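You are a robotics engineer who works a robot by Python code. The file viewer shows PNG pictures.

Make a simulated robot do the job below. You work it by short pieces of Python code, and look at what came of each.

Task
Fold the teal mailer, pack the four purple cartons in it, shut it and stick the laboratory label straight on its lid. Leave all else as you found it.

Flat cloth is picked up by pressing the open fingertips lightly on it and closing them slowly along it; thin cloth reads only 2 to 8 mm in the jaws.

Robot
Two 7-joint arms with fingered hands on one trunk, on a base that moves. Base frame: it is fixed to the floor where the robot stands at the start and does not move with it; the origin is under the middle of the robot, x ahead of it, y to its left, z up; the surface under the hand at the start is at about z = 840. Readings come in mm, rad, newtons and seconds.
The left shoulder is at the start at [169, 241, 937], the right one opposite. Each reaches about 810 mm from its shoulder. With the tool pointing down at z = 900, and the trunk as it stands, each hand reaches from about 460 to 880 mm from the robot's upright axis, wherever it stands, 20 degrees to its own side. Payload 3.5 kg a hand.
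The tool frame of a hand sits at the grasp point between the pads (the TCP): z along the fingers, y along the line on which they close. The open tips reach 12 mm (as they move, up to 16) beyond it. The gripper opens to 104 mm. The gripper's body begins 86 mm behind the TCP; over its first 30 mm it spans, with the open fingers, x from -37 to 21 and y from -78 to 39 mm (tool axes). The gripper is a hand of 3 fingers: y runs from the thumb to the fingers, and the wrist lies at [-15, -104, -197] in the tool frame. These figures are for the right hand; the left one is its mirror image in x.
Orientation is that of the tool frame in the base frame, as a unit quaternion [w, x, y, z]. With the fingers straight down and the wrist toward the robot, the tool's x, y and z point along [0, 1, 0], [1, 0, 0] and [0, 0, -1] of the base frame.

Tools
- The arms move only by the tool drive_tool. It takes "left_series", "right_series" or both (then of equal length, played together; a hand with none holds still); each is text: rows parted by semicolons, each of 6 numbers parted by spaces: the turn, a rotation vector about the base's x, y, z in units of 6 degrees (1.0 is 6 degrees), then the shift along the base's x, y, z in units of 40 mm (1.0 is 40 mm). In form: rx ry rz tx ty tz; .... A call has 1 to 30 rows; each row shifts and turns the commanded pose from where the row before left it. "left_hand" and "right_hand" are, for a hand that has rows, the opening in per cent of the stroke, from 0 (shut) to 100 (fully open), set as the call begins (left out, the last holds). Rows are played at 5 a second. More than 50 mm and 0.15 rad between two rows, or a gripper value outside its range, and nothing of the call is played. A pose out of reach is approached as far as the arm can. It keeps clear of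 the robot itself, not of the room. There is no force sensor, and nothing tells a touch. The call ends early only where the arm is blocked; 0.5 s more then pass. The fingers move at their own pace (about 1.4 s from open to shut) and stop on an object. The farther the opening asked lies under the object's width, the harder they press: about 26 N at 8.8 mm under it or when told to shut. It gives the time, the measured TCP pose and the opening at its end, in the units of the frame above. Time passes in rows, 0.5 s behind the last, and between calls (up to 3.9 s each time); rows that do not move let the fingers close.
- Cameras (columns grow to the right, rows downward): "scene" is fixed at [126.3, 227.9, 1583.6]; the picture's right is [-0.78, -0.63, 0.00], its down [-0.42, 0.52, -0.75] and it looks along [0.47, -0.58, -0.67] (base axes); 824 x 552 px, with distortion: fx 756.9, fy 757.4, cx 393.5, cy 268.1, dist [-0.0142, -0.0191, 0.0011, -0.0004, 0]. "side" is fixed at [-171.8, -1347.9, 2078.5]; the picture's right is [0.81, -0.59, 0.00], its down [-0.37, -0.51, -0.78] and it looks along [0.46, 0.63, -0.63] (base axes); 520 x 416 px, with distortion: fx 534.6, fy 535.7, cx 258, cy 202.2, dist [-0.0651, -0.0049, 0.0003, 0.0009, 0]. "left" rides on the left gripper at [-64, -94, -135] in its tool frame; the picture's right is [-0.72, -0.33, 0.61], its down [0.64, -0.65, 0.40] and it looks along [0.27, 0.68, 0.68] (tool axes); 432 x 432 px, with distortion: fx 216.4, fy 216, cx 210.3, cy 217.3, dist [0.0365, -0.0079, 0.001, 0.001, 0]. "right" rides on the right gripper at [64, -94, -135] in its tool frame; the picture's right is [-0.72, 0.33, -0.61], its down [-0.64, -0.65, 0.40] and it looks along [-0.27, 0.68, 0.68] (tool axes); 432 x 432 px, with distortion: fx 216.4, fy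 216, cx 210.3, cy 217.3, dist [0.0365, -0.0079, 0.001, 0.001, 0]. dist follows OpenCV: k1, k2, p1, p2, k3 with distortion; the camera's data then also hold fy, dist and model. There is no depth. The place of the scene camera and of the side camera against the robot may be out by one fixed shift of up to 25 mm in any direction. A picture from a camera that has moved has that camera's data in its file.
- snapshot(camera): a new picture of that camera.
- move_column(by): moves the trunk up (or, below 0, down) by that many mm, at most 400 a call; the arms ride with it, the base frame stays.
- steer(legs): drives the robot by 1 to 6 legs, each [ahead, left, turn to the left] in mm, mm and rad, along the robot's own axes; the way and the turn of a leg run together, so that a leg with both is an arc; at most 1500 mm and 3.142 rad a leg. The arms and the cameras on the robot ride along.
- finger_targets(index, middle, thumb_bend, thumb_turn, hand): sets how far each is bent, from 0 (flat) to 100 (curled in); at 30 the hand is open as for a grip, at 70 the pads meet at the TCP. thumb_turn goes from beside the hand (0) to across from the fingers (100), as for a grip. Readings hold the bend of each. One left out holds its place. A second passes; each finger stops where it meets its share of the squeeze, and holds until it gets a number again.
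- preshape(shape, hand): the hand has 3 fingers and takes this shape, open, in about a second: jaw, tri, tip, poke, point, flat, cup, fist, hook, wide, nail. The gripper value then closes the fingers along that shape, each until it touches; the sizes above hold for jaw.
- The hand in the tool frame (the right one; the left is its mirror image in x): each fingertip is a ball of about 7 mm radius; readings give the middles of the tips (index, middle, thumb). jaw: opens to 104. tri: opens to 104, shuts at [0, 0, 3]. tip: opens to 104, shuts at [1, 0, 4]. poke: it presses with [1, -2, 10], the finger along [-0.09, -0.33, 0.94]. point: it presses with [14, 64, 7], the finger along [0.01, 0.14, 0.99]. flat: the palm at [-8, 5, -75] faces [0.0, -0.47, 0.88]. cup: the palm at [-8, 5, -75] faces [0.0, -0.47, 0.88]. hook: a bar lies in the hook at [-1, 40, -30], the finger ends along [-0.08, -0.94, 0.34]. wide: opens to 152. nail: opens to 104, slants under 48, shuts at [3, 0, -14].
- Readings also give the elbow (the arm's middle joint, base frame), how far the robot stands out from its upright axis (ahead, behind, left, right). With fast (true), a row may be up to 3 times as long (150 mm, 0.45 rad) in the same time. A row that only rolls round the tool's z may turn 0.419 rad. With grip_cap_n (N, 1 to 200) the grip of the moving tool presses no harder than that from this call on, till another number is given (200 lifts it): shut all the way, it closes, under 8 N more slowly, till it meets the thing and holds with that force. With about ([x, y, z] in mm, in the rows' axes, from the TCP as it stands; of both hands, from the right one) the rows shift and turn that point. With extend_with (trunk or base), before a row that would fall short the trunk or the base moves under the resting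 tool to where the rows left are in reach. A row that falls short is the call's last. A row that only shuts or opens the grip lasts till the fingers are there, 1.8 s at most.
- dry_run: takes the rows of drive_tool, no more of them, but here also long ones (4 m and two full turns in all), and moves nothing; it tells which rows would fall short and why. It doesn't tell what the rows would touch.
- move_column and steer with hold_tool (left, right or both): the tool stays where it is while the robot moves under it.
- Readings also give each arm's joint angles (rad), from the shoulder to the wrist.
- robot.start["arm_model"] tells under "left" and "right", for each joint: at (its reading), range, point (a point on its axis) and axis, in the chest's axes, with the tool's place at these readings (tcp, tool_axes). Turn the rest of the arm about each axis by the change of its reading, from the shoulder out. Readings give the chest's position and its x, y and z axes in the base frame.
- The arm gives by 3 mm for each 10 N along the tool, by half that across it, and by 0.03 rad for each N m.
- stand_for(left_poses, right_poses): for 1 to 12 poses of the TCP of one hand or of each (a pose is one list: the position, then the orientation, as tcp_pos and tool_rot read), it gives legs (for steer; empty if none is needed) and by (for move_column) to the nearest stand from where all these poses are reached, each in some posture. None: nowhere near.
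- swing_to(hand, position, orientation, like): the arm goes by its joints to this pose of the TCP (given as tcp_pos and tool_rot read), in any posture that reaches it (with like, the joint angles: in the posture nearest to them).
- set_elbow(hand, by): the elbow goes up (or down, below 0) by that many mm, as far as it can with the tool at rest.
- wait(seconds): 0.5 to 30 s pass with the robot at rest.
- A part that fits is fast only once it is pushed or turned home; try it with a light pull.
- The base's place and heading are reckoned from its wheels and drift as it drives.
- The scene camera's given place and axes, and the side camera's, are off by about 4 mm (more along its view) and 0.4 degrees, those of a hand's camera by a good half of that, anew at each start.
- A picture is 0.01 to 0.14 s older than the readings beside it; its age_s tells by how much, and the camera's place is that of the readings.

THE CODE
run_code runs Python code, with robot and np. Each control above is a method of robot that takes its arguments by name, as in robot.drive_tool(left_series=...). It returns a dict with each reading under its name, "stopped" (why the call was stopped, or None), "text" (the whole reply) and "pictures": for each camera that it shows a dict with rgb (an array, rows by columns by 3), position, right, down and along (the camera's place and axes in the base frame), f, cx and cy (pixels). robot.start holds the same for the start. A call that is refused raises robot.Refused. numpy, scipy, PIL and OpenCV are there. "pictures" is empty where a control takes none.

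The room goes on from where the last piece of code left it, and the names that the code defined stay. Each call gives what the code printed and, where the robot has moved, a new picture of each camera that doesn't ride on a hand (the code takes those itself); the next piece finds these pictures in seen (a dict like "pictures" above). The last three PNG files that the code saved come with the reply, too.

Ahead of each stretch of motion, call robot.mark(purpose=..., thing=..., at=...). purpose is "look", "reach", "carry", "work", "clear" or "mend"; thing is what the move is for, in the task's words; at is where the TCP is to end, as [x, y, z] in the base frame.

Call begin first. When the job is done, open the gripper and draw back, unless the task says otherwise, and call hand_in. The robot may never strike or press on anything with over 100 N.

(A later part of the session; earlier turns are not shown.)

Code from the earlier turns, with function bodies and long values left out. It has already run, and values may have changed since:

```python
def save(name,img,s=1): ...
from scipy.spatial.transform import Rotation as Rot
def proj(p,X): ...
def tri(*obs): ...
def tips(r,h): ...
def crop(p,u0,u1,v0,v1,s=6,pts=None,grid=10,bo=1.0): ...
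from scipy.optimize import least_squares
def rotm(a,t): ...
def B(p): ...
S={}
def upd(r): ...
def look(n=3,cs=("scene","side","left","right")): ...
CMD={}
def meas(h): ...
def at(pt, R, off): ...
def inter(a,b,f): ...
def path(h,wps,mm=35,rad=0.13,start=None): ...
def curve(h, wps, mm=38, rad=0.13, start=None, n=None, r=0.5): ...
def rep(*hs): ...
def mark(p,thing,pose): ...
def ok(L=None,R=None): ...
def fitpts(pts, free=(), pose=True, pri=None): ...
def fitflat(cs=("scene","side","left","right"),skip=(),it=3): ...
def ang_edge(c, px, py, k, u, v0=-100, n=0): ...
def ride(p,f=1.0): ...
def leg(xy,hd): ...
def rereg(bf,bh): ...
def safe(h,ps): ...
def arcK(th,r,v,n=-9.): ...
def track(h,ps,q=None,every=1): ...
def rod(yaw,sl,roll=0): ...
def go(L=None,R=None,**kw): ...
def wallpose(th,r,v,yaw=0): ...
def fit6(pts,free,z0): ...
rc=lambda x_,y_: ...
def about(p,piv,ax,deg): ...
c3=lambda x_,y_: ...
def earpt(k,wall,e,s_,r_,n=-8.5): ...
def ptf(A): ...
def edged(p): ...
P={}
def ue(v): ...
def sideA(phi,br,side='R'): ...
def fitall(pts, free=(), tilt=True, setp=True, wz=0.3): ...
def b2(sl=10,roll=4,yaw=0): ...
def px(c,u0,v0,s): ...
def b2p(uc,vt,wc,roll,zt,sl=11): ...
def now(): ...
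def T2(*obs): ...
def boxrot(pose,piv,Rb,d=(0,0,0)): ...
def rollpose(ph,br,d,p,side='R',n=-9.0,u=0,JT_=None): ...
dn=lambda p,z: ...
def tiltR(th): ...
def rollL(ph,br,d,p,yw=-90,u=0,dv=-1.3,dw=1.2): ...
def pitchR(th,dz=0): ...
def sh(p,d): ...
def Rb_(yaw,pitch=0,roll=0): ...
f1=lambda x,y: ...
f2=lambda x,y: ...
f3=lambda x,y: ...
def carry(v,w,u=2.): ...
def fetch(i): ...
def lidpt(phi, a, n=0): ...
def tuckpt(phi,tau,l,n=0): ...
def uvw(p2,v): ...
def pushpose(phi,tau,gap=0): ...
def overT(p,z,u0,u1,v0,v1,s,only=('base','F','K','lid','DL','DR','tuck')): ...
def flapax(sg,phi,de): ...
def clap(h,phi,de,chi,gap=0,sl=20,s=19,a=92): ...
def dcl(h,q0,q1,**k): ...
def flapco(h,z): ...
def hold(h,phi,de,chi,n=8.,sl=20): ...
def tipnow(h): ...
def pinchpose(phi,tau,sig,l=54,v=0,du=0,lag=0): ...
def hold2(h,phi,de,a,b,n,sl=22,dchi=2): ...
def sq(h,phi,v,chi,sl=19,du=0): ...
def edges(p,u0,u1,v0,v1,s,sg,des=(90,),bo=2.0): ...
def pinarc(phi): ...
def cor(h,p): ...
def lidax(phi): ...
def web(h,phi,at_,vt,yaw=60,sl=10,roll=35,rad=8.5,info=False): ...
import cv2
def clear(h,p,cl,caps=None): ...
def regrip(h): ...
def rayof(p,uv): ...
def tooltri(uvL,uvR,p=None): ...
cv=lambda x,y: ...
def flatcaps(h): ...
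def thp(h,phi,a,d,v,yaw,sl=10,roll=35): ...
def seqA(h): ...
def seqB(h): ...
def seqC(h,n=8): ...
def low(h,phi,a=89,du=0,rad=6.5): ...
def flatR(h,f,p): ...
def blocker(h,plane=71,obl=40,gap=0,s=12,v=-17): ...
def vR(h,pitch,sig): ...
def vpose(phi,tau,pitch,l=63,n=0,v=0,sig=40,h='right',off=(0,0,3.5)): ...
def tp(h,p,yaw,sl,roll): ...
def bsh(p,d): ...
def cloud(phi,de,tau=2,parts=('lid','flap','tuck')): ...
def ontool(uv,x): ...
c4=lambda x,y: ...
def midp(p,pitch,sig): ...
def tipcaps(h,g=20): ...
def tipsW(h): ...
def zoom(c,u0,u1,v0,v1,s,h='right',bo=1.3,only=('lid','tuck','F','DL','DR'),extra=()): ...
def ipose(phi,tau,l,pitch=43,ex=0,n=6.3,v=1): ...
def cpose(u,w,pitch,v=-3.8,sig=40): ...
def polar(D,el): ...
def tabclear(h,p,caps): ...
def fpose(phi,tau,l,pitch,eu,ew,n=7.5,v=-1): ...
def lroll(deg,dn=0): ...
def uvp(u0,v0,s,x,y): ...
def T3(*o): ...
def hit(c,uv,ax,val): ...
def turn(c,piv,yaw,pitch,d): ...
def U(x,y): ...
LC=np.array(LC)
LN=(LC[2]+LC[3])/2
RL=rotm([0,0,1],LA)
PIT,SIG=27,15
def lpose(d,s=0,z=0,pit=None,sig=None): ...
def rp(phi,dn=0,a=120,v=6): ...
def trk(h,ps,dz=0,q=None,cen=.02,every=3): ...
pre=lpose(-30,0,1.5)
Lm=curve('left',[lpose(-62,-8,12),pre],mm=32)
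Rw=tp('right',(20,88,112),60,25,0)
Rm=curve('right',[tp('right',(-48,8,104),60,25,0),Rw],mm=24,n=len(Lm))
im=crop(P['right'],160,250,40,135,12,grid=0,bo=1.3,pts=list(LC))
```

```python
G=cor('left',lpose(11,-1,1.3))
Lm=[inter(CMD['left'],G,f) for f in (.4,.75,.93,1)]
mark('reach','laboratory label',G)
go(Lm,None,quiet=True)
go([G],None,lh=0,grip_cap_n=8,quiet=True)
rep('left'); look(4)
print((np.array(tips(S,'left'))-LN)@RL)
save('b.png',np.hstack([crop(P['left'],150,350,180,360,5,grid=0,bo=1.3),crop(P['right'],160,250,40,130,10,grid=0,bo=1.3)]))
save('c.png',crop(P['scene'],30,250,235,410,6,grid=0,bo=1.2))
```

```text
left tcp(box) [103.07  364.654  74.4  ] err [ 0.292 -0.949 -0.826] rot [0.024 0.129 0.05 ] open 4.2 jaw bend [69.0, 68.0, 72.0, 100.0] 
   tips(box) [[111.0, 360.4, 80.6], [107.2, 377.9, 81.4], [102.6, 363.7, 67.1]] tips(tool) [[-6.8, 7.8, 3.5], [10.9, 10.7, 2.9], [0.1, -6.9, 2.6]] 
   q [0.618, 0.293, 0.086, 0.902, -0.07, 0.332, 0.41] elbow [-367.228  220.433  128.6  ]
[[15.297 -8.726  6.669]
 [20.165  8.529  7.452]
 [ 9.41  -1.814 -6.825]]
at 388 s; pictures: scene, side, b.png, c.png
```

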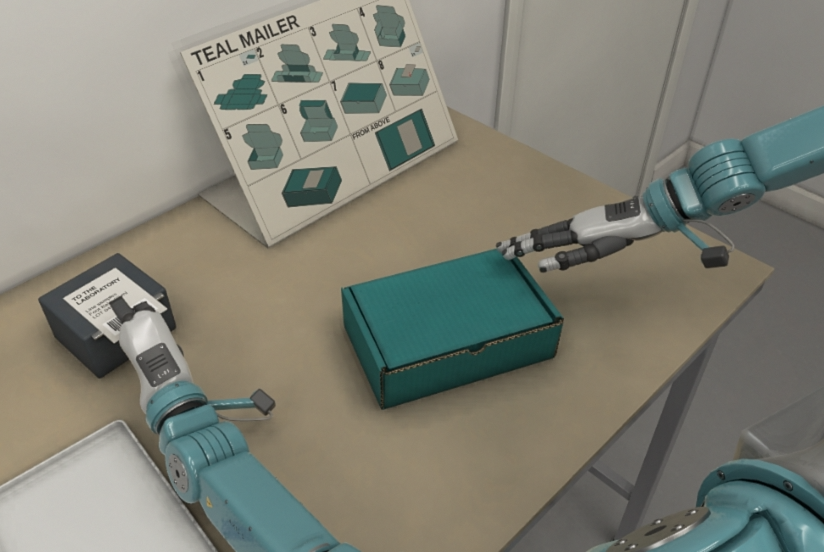

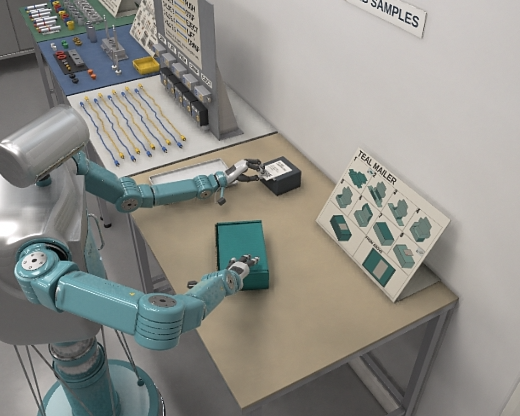

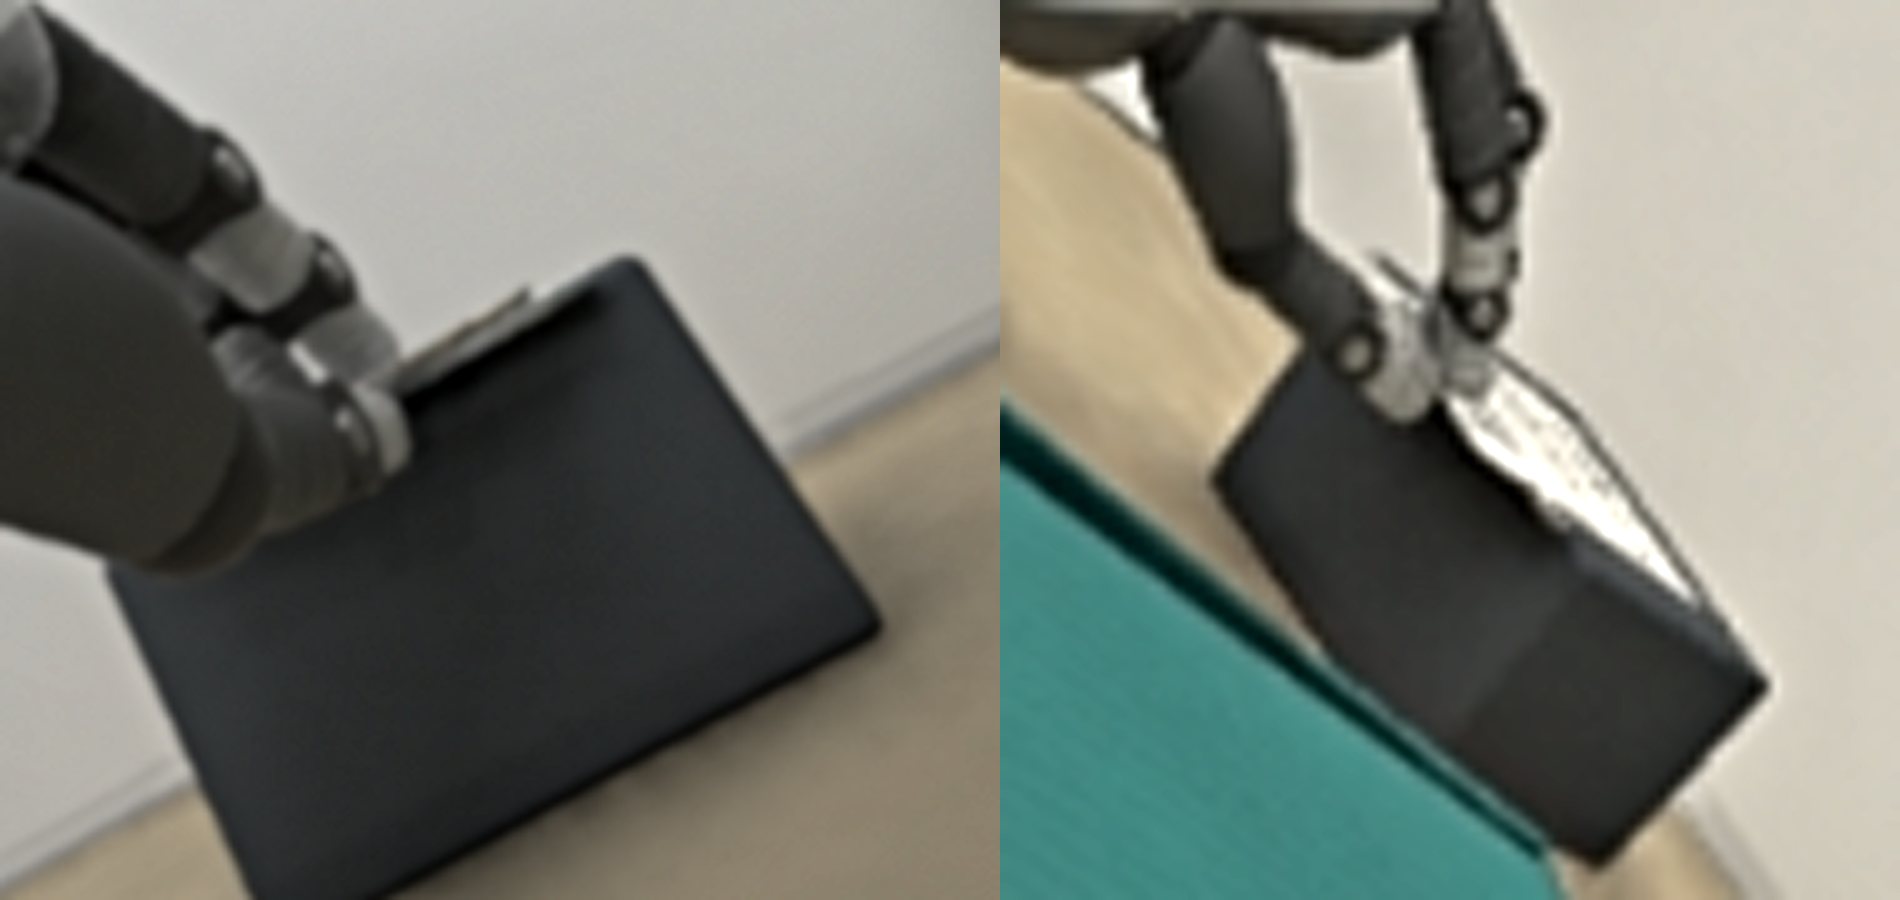

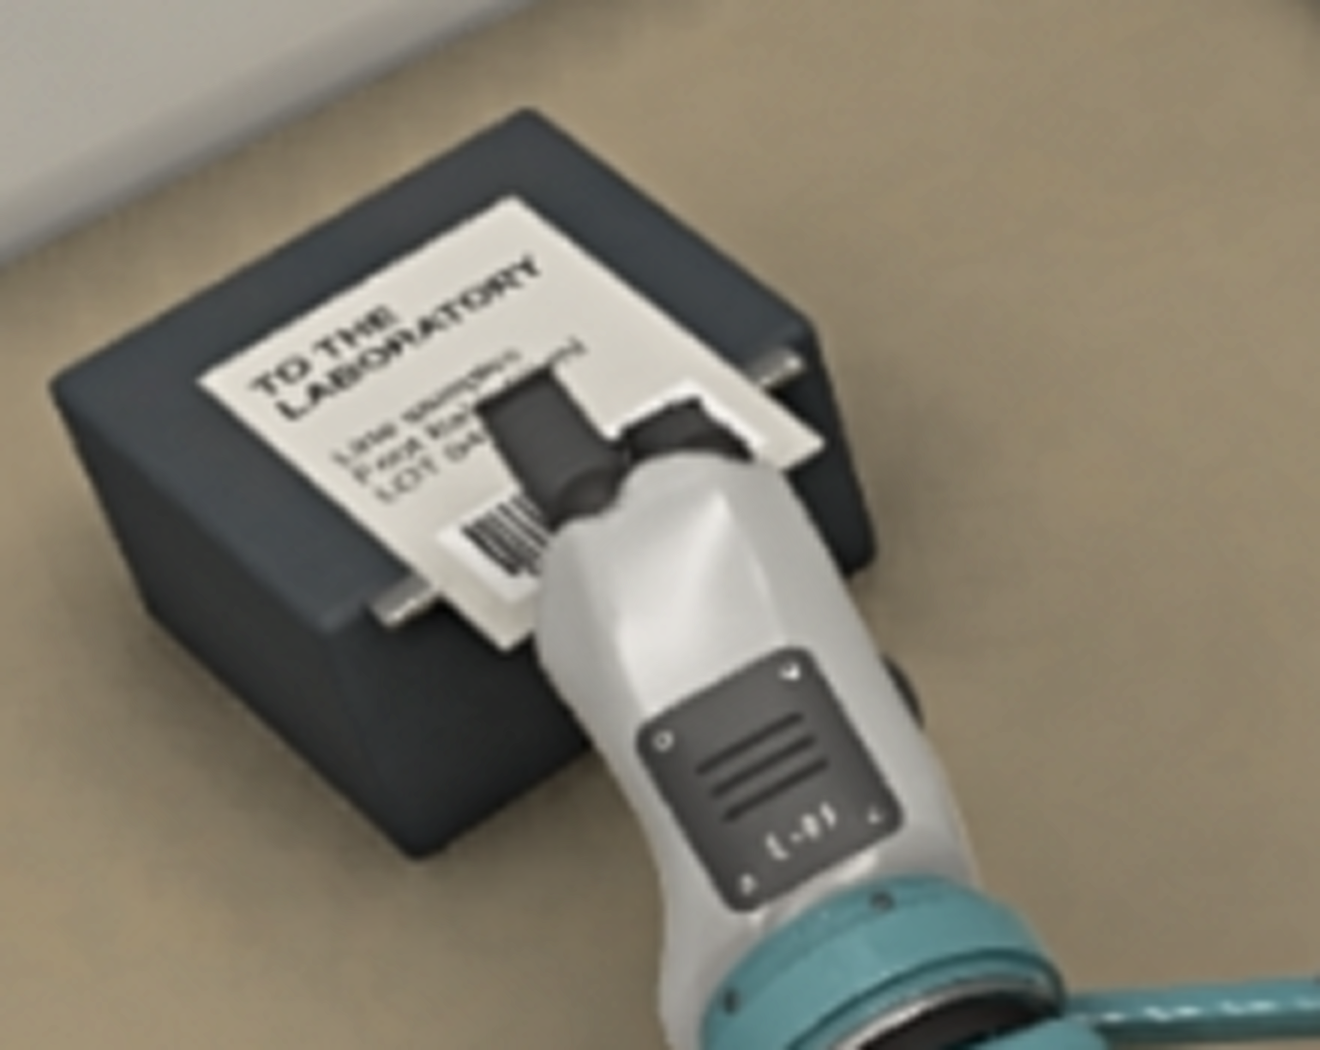

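```python
def lsh(p,d): return (p[0]+RL@np.array(d,float),p[1])
Lm=[lsh(G,d) for d in [(0,0,6),(1.5,0,14),(4,0,23),(6.5,0,32)]]
mark('work','laboratory label',Lm[-1])
go(Lm,None,quiet=True)
rep('left'); look(4)
save('b.png',np.hstack([crop(P['left'],150,350,180,380,5,grid=0,bo=1.3),crop(P['right'],160,260,30,130,10,grid=0,bo=1.3)]))
save('c.png',np.hstack([crop(P['scene'],30,230,225,400,5,grid=0,bo=1.2),crop(P['side'],235,315,140,210,12,grid=0,bo=1.2)[:875].repeat(1,0) if False else cv2.resize(crop(P['side'],235,315,140,210,12,grid=0,bo=1.2),(1000,875))]))
```

```text
left tcp(box) [107.243 367.613 105.8  ] err [-1.279 -1.033 -1.426] rot [-0.067  0.163 -0.002] open 0.0 jaw bend [68.0, 69.0, 70.0, 100.0] 
   tips(box) [[115.4, 364.7, 110.5], [111.8, 380.0, 112.1], [107.2, 366.2, 99.4]] tips(tool) [[-5.4, 6.9, 4.6], [10.0, 10.1, 3.4], [-0.6, -6.0, 2.5]] 
   q [0.618, 0.319, 0.066, 1.011, -0.061, 0.222, 0.435] elbow [-370.132  226.269  132.3  ]
at 389 s; pictures: scene, side, b.png, c.png
```

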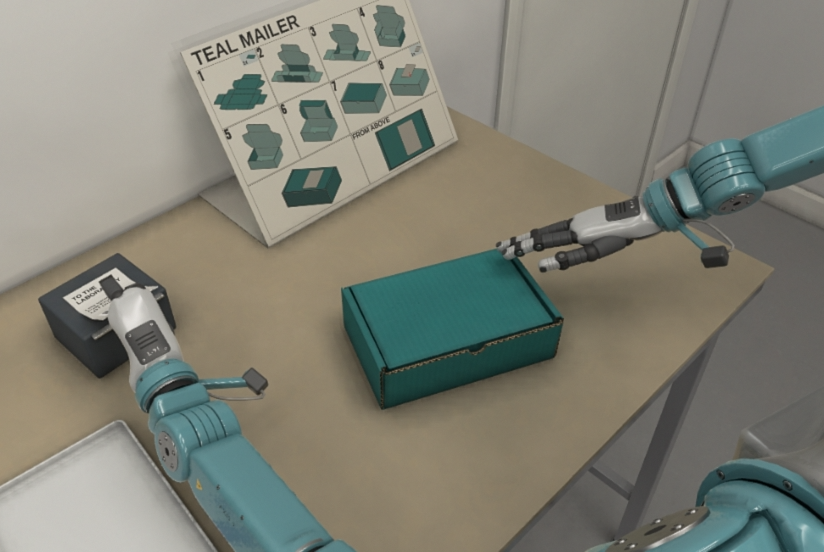

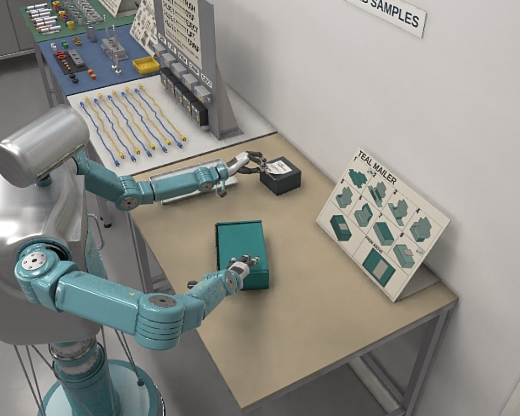

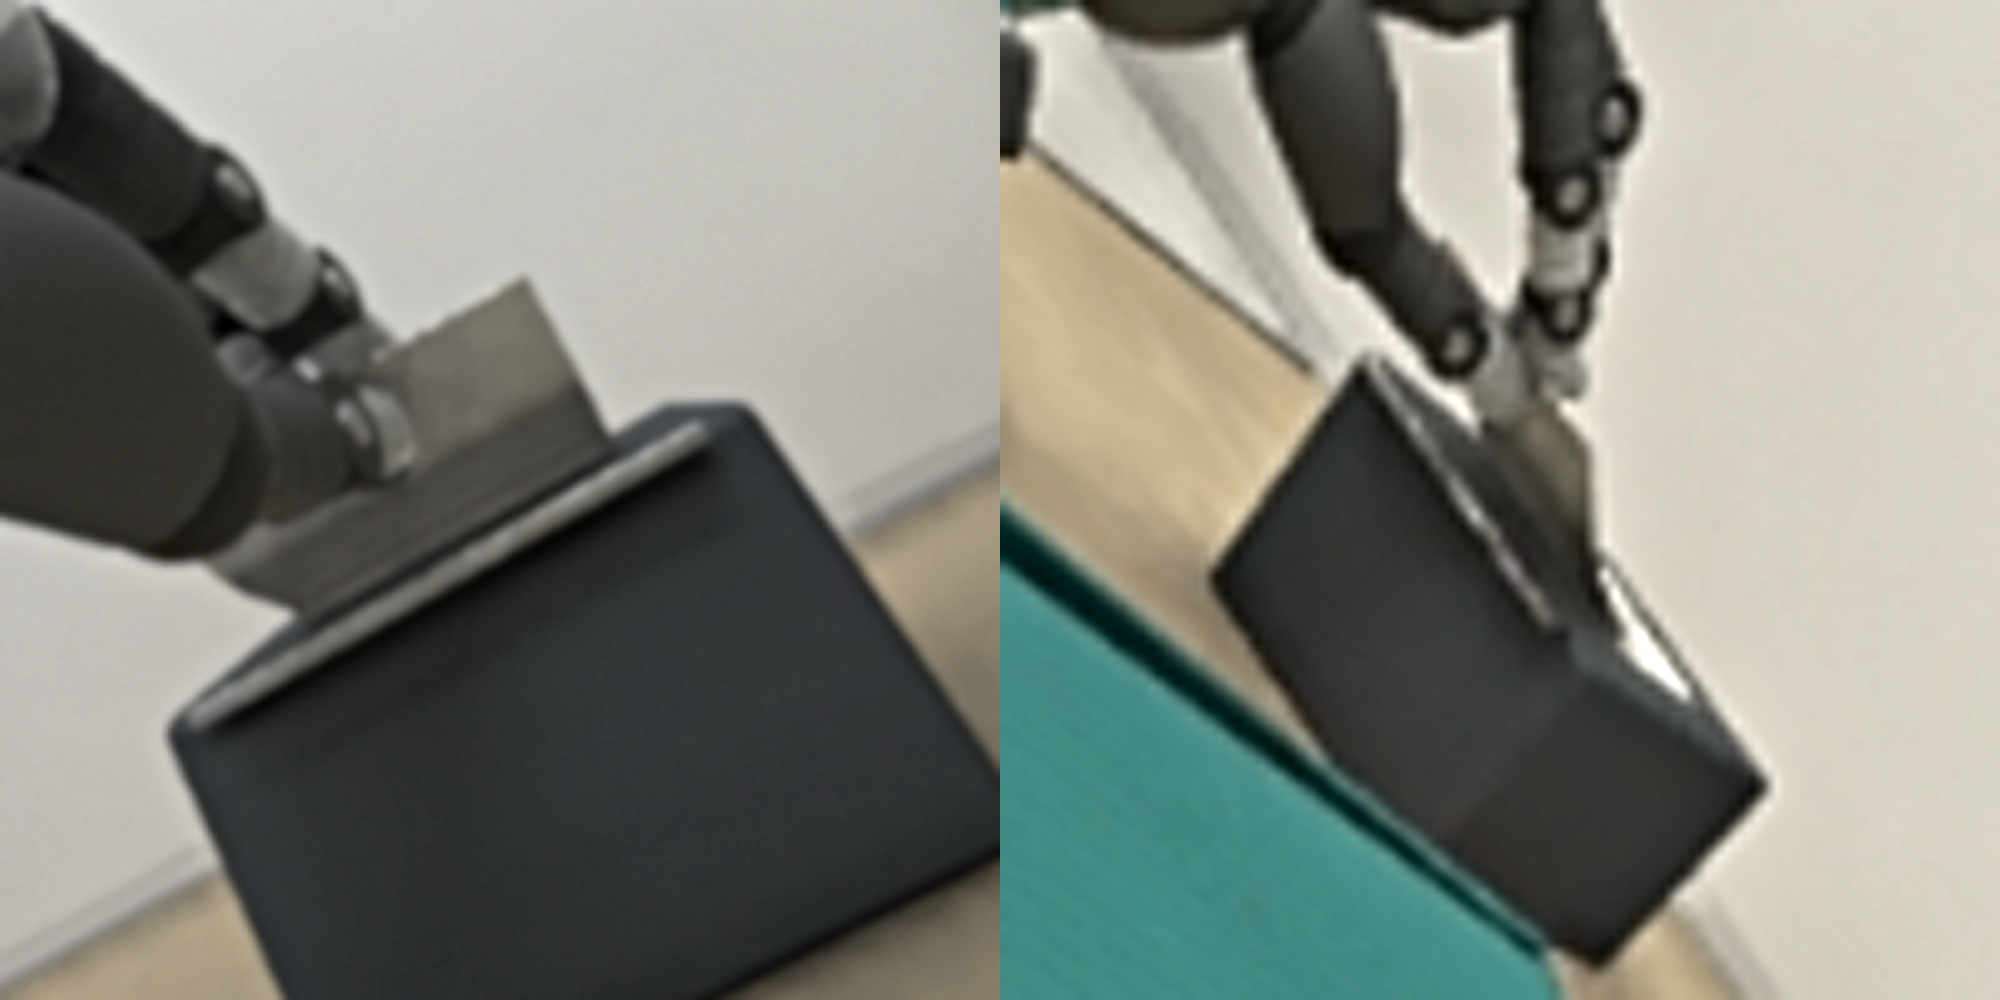

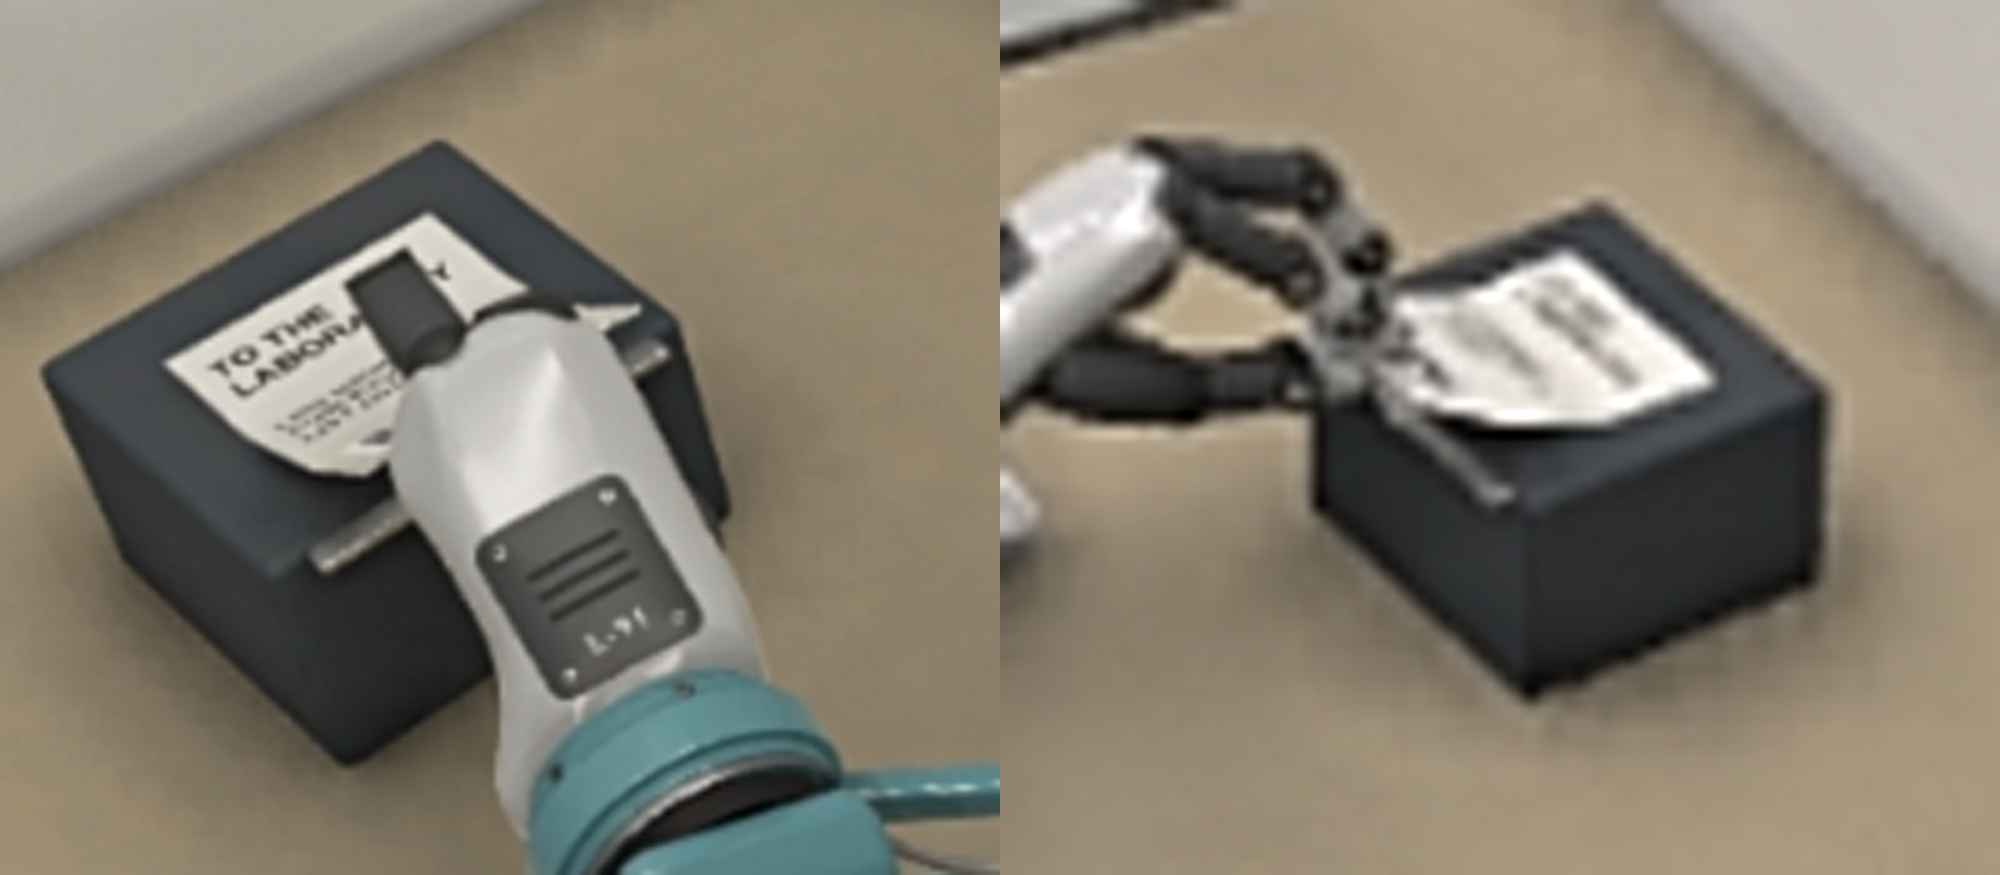

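```python
Lm=[lsh(G,d) for d in [(9,0,42),(12,0,53),(14,0,65),(13,-1,78),(8,-4,92),(-2,-10,104)]]
mark('carry','laboratory label',Lm[-1])
go(Lm,None,quiet=True)
rep('left'); look(4)
save('b.png',np.hstack([crop(P['left'],150,370,180,400,4,grid=0,bo=1.3),crop(P['right'],160,270,20,130,8,grid=0,bo=1.3)]))
save('c.png',np.hstack([crop(P['scene'],30,230,190,365,5,grid=0,bo=1.2),cv2.resize(crop(P['side'],235,315,130,200,12,grid=0,bo=1.2),(1000,875))]))
```

```text
left tcp(box) [104.255 356.043 177.4  ] err [-1.437  0.212 -1.826] rot [-0.039  0.217 -0.063] open 0.2 jaw bend [70.0, 68.0, 71.0, 100.0] 
   tips(box) [[110.5, 352.9, 179.5], [108.9, 368.4, 183.7], [104.2, 355.2, 172.4]] tips(tool) [[-4.8, 3.7, 4.0], [10.0, 10.1, 3.4], [-0.2, -4.6, 2.0]] 
   q [0.586, 0.358, 0.045, 1.312, -0.044, -0.054, 0.464] elbow [-379.924  236.029  130.8  ]
at 391 s; pictures: scene, side, b.png, c.png
```

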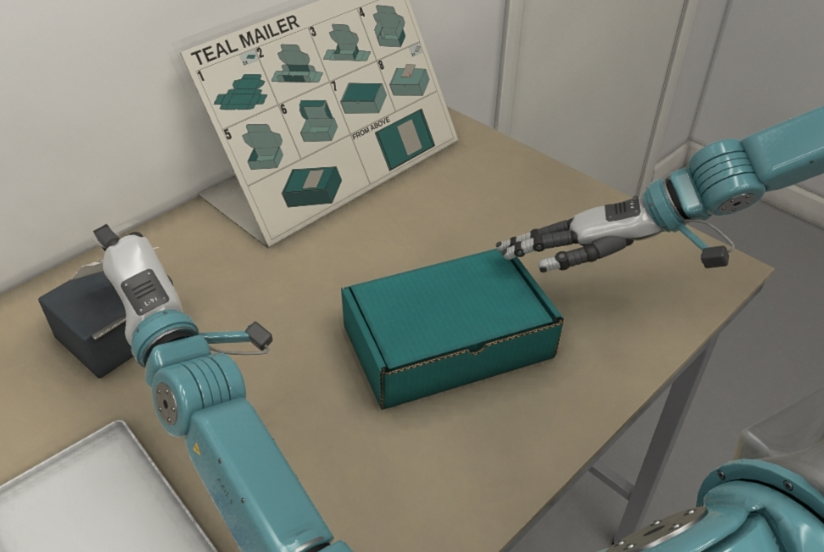

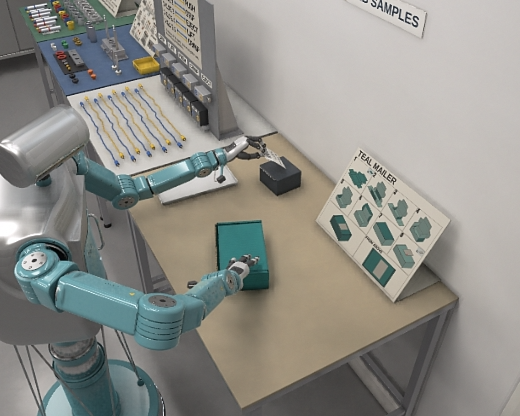

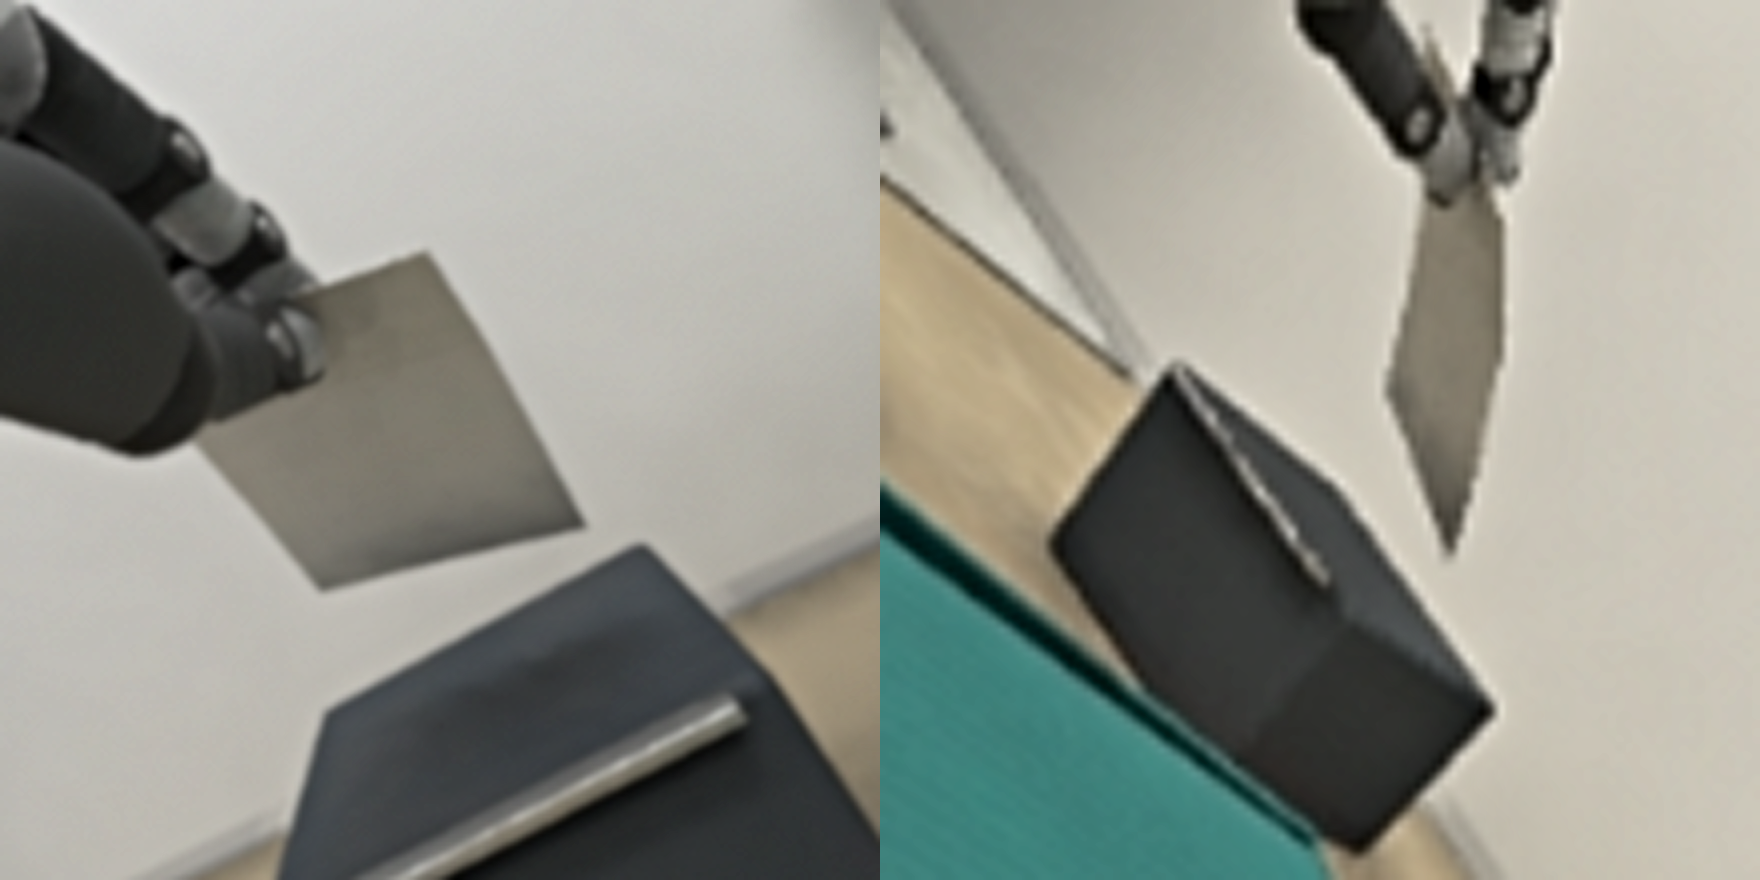

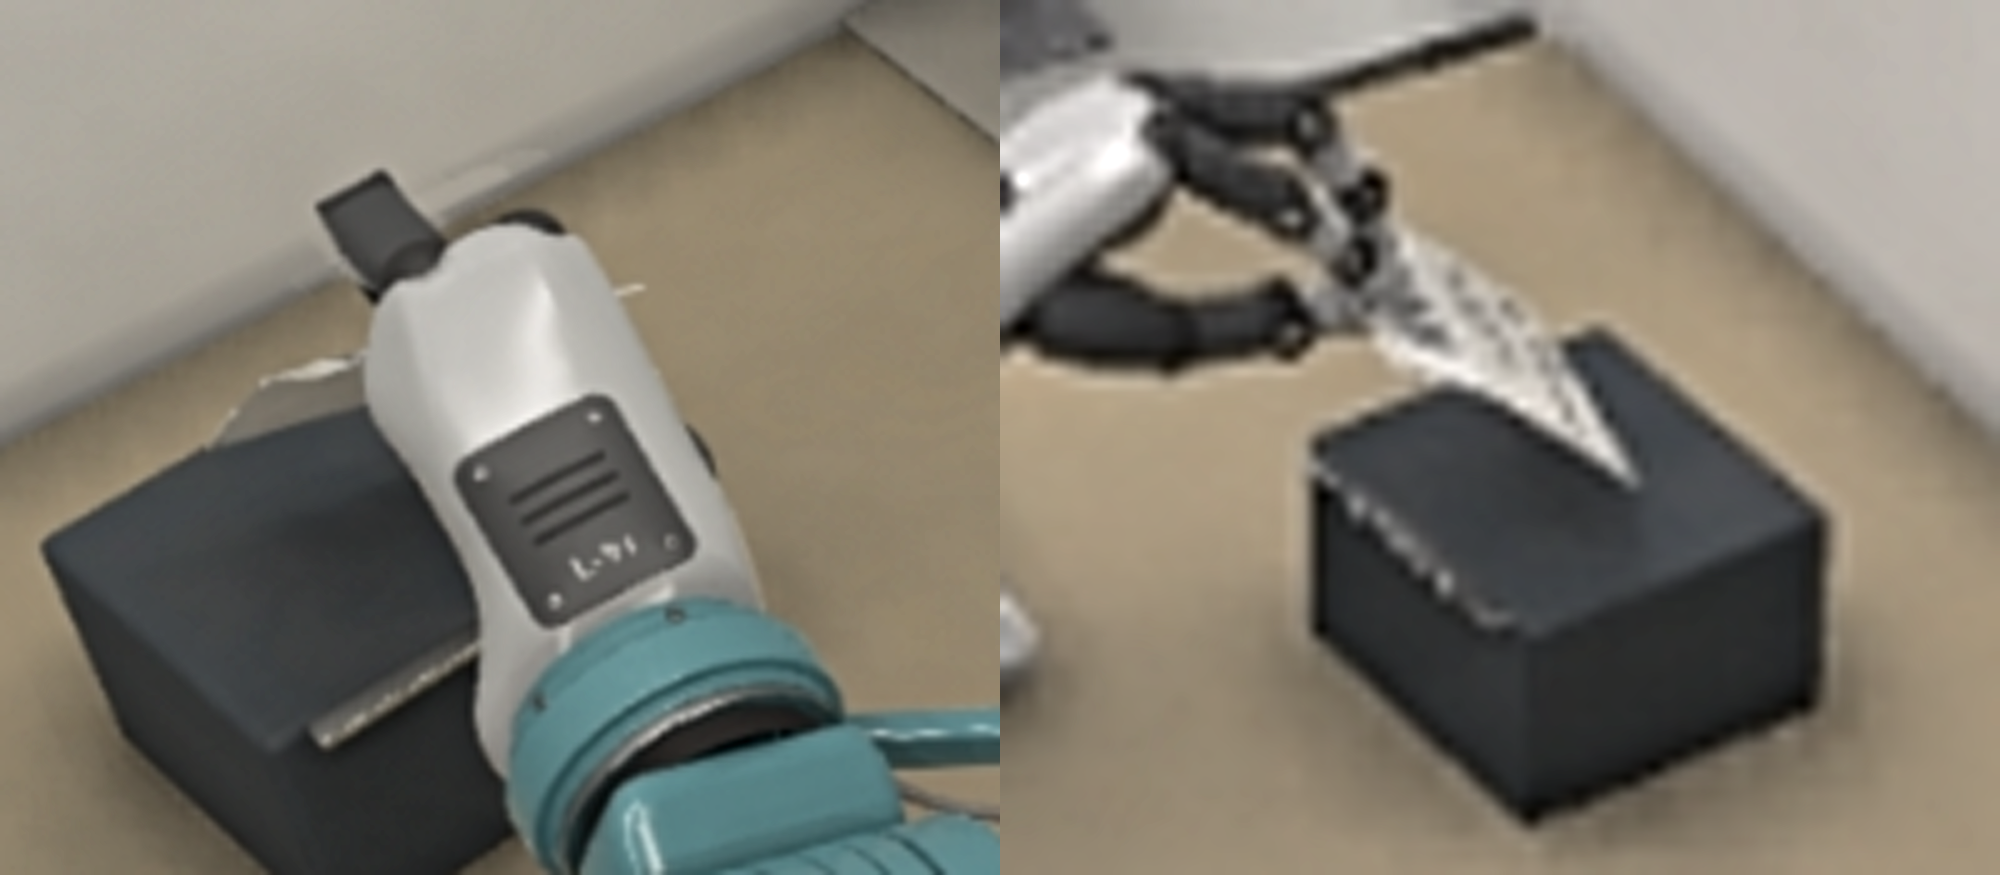

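```python
def TW(*o):
    X,e=tri(*[(P[c],uv) for c,uv in o]); print(((X-LN)@RL).round(1),np.round(e,1)); return X
ul=lambda x,y:('left',uvp(150,180,4,x,y)); ur=lambda x,y:('right',uvp(160,20,8,x-880,y)); us=lambda x,y:('scene',uvp(30,190,5,x,y)); ud=lambda x,y:('side',uvp(235,130,12.5,x-1000,y))
NL=TW(ur(1427,20),us(258,384),ud(1305,172))
NR=TW(ul(428,250),us(646,288))
FR=TW(ul(587,526),ur(1450,564),ud(1641,494))
FL=TW(ul(323,593),ur(1385,390))
Q=np.array([NL,NR,FR,FL]); print([np.linalg.norm(Q[i]-Q[(i+1)%4]).round(1) for i in range(4)])
pl=meas('left'); print('tcp',((pl[0]-LN)@RL).round(1)); print('tool',((Q-pl[0])@pl[1]).round(1))
for nm,v in dict(near=NL-NR,far=FL-FR,left=FL-NL,right=FR-NR).items():
    v=v@RL; print(nm,(v/np.linalg.norm(v)).round(3))
save('b.png',np.hstack([crop(P['left'],150,370,180,400,4,grid=0,bo=1.3,pts=Q),crop(P['right'],160,270,20,130,8,grid=0,bo=1.3,pts=Q)]))
save('c.png',crop(P['side'],245,295,135,175,20,grid=0,pts=Q))
```

```text
[ 17.7  35.8 111.2] [1.3 1.5 0.5]
[ -7.7 -44.4  98.8] [0.7 0.7]
[ 81.1 -45.4  24.2] [2.2 0.6 1.9]
[92.5 27.2 38.9] [1.1 1.1]
[np.float64(85.0), np.float64(116.0), np.float64(74.9), np.float64(104.4)]
tcp [  7.3  -9.4 103.5]
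tool [[ 45.1  11.5  -6.2]
 [-36.7 -10.9  -1.8]
 [ -8.4 -36.7 107.8]
 [ 62.6 -18.5  92.2]]
near [0.299 0.943 0.145]
far [0.151 0.969 0.196]
left [ 0.717 -0.082 -0.692]
right [ 0.766 -0.008 -0.643]
at 391 s; pictures: b.png, c.png
```

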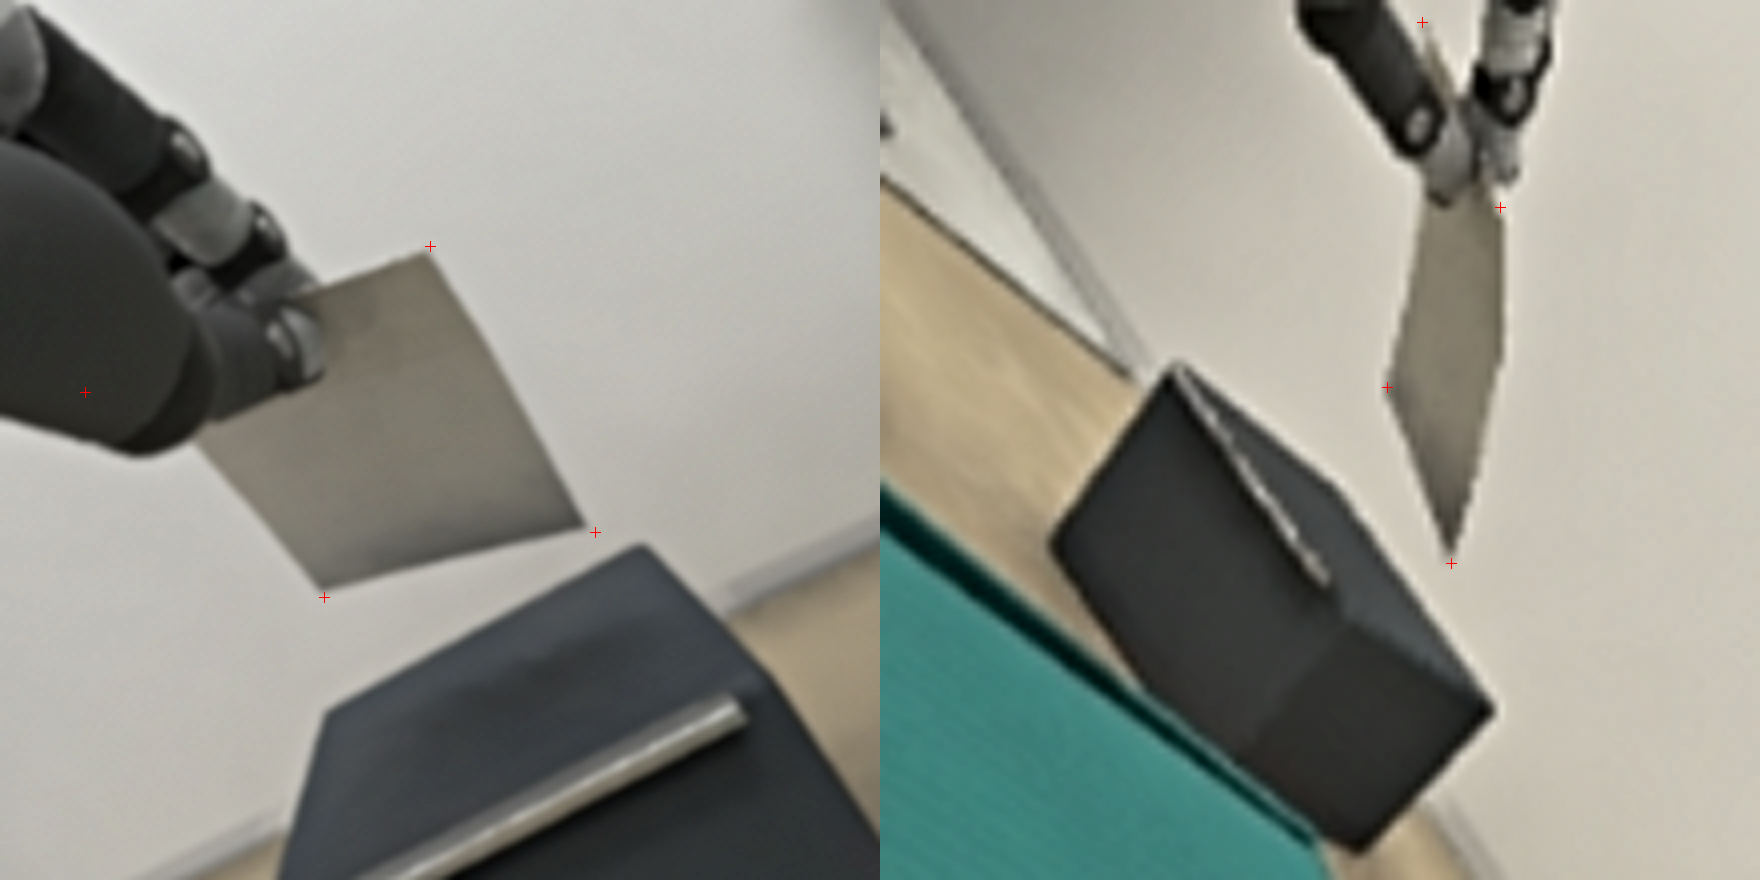

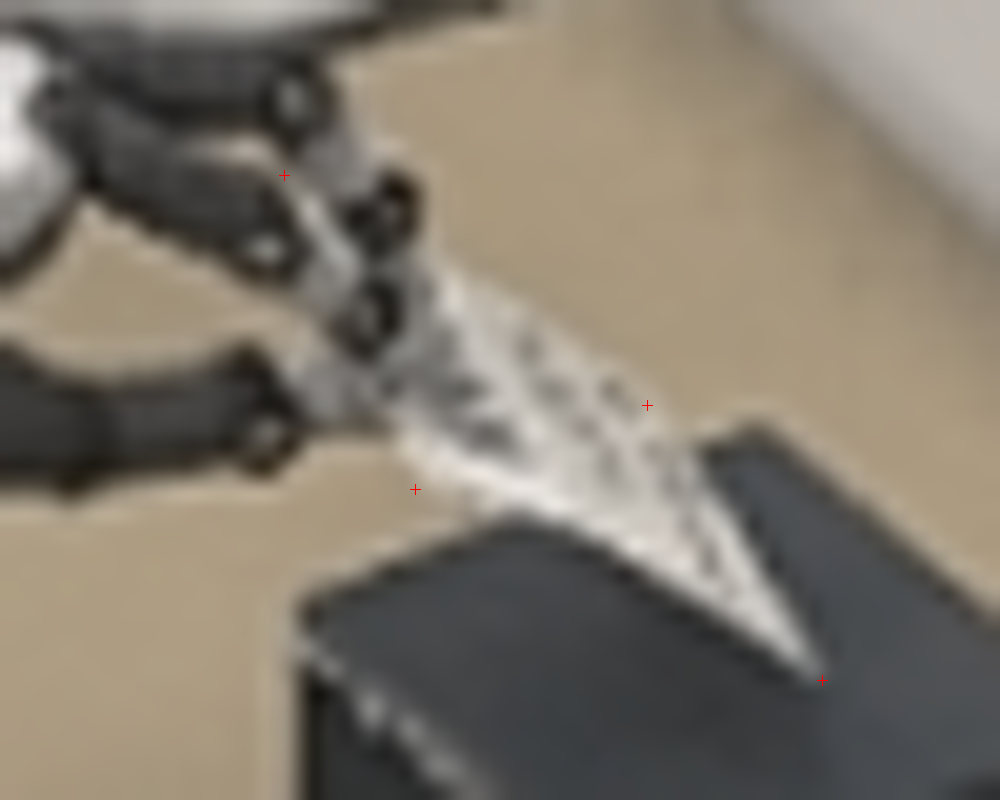

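```python
LW,LL=77.,115.
def strip(z,s,t):
    # z: near-edge middle (3), rotvec (3), curvature (deg over length); s along, t across (left +)
    R=Rot.from_rotvec(z[3:6]).as_matrix(); k=np.radians(z[6])/LL+1e-9
    return z[:3]+R@np.array([np.sin(k*s)/k,t,-(1-np.cos(k*s))/k])
CN={'NL':(0,LW/2),'NR':(0,-LW/2),'FL':(LL,LW/2),'FR':(LL,-LW/2)}
def fitlab(obs,z0,wt={'side':1.0,'scene':1.0,'left':1.0,'right':1.0}):
    def f(z): return np.concatenate([(proj(P[c],strip(z,*CN[k]))-uv)*wt[c] for k,(c,uv) in obs]+[[(z[6]-z0[6])*.03]])
    s=least_squares(f,z0,loss='soft_l1',f_scale=1.0); z=s.x
    print('res',[(k+c[:2],np.round(r,1).tolist()) for (k,(c,uv)),r in zip(obs,s.fun[:-1].reshape(-1,2))],'bend %.0f'%z[6])
    return z
obs=[('NL',ur(1427,20)),('NL',us(258,384)),('NL',ud(1305,172)),('NR',ul(428,250)),('NR',us(646,288)),('FR',ul(587,526)),('FR',ur(1450,564)),('FR',ud(1641,494)),('FL',ul(323,593)),('FL',ur(1385,390))]
z0=np.r_[(NL+NR)/2,Rot.from_matrix(RL@rotm([0,1,0],np.radians(38))).as_rotvec(),8]
ZL=fitlab(obs,z0); Q=np.array([strip(ZL,*CN[k]) for k in ('NL','NR','FR','FL')])
print(((Q-LN)@RL).round(1)); QT=(Q-pl[0])@pl[1]; print(QT.round(1),QT[:2].mean(0))
def square(pl,QT):
    # hand orientation (box axes) that makes the label's cross direction +v, by the least turn from the present one turned to the box heading
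    c=QT[3]-QT[2]+QT[0]-QT[1]; c/=np.linalg.norm(c); return c
c=square(pl,QT); R0_=vR('left',PIT,SIG); cb=R0_@c; ax=np.cross(cb,[0,1,0]); Rq=rotm(ax/np.linalg.norm(ax),np.arcsin(np.linalg.norm(ax)))@R0_
print(cb,Rq@c,'far',Rq@QT[2:].mean(0),'wrist',Rq@[15,-104,-197],'cam',Rq@[-64,-94,-135])
hov=at((57,-20,92),Rq,QT[2:].mean(0)); print(B(hov[0]))
midp=inter(CMD['left'],hov,.75); midp=(midp[0]+[0,0,18],midp[1])
Lm=curve('left',[midp,hov],mm=27); print(len(Lm),ok(Lm))
end=at((-50,-20,90),Rq,(0,0,0)); back=at((-100,-10,105),Rq,(0,0,0))
print(ok(Lm+path('left',[end,back],start=hov)))
trk('left',Lm+path('left',[end,back],start=hov),every=3)
for p in Lm[::2]: print((B(p[0]+QT@p[1].T)[2:]).round().tolist())
```

```text
res [('NLri', [-0.6, -1.0]), ('NLsc', [7.3, -1.4]), ('NLsi', [-1.2, 0.9]), ('NRle', [-0.3, 0.7]), ('NRsc', [-2.9, -0.3]), ('FRle', [1.6, 0.1]), ('FRri', [0.8, -0.0]), ('FRsi', [0.3, -0.8]), ('FLle', [-0.3, 0.3]), ('FLri', [0.9, -0.0])] bend 32
[[ 10.   31.  112.5]
 [ -4.  -43.4  98.5]
 [ 82.7 -45.9  25.2]
 [ 96.6  28.5  39.2]]
[[ 38.6   9.2 -12.2]
 [-34.9  -9.5   1.3]
 [ -8.6 -35.1 108.8]
 [ 64.8 -16.4  95.3]] [ 1.836 -0.175 -5.416]
[0.179 0.967 0.182] [0. 1. 0.] far [ 82.276   2.659 -71.303] wrist [-221.428   23.561  -16.261] cam [-165.671  -60.244   -8.989]
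[-25.276 -22.659 163.303]
15 True
True
  0 0 0.00 mg0.72 [ 0.54  0.32  0.05  1.41 -0.06 -0.1   0.46] el [266.  50. 961.] wr [ 530.  -27. 1011.] table 124
  3 0 0.00 mg0.60 [ 0.4   0.2   0.04  1.66 -0.11 -0.2   0.47] el [223.  32. 936.] wr [ 474.  -67. 1012.] table 112
  6 0 0.00 mg0.49 [ 0.29  0.09 -0.03  1.84 -0.23 -0.26  0.51] el [182.  12. 920.] wr [ 418. -106. 1012.] table 113
  9 0 0.00 mg0.39 [ 0.19 -0.01 -0.14  1.95 -0.41 -0.28  0.62] el [141.  -8. 912.] wr [ 363. -147. 1009.] table 123
  12 0 0.00 mg0.29 [ 0.09 -0.11 -0.28  1.99 -0.7  -0.26  0.81] el [ 98. -26. 912.] wr [ 309. -187.  999.] table 134
  15 0 0.00 mg0.12 [-0.06 -0.28 -0.27  1.93 -1.12 -0.04  1.09] el [ 39. -53. 923.] wr [ 268. -209.  962.] table 120
  18 0 0.00 mg0.08 [-0.22 -0.32 -0.2   1.92 -0.63  0.16  0.58] el [ -6. -42. 934.] wr [ 236. -182.  921.] table 87
  19 0 0.00 mg0.13 [-0.31 -0.27 -0.23  2.02 -0.55  0.14  0.52] el [-24. -22. 937.] wr [ 217. -165.  928.] table 103
[[181.0, 331.0, 102.0], [160.0, 404.0, 115.0]]
[[164.0, 275.0, 104.0], [146.0, 349.0, 115.0]]
[[147.0, 219.0, 105.0], [131.0, 294.0, 115.0]]
[[129.0, 163.0, 107.0], [117.0, 239.0, 114.0]]
[[111.0, 107.0, 108.0], [102.0, 184.0, 113.0]]
[[93.0, 51.0, 107.0], [87.0, 128.0, 111.0]]
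[[75.0, -4.0, 102.0], [72.0, 73.0, 104.0]]
[[57.0, -59.0, 92.0], [57.0, 18.0, 92.0]]
at 391 s; pictures: scene, side
```

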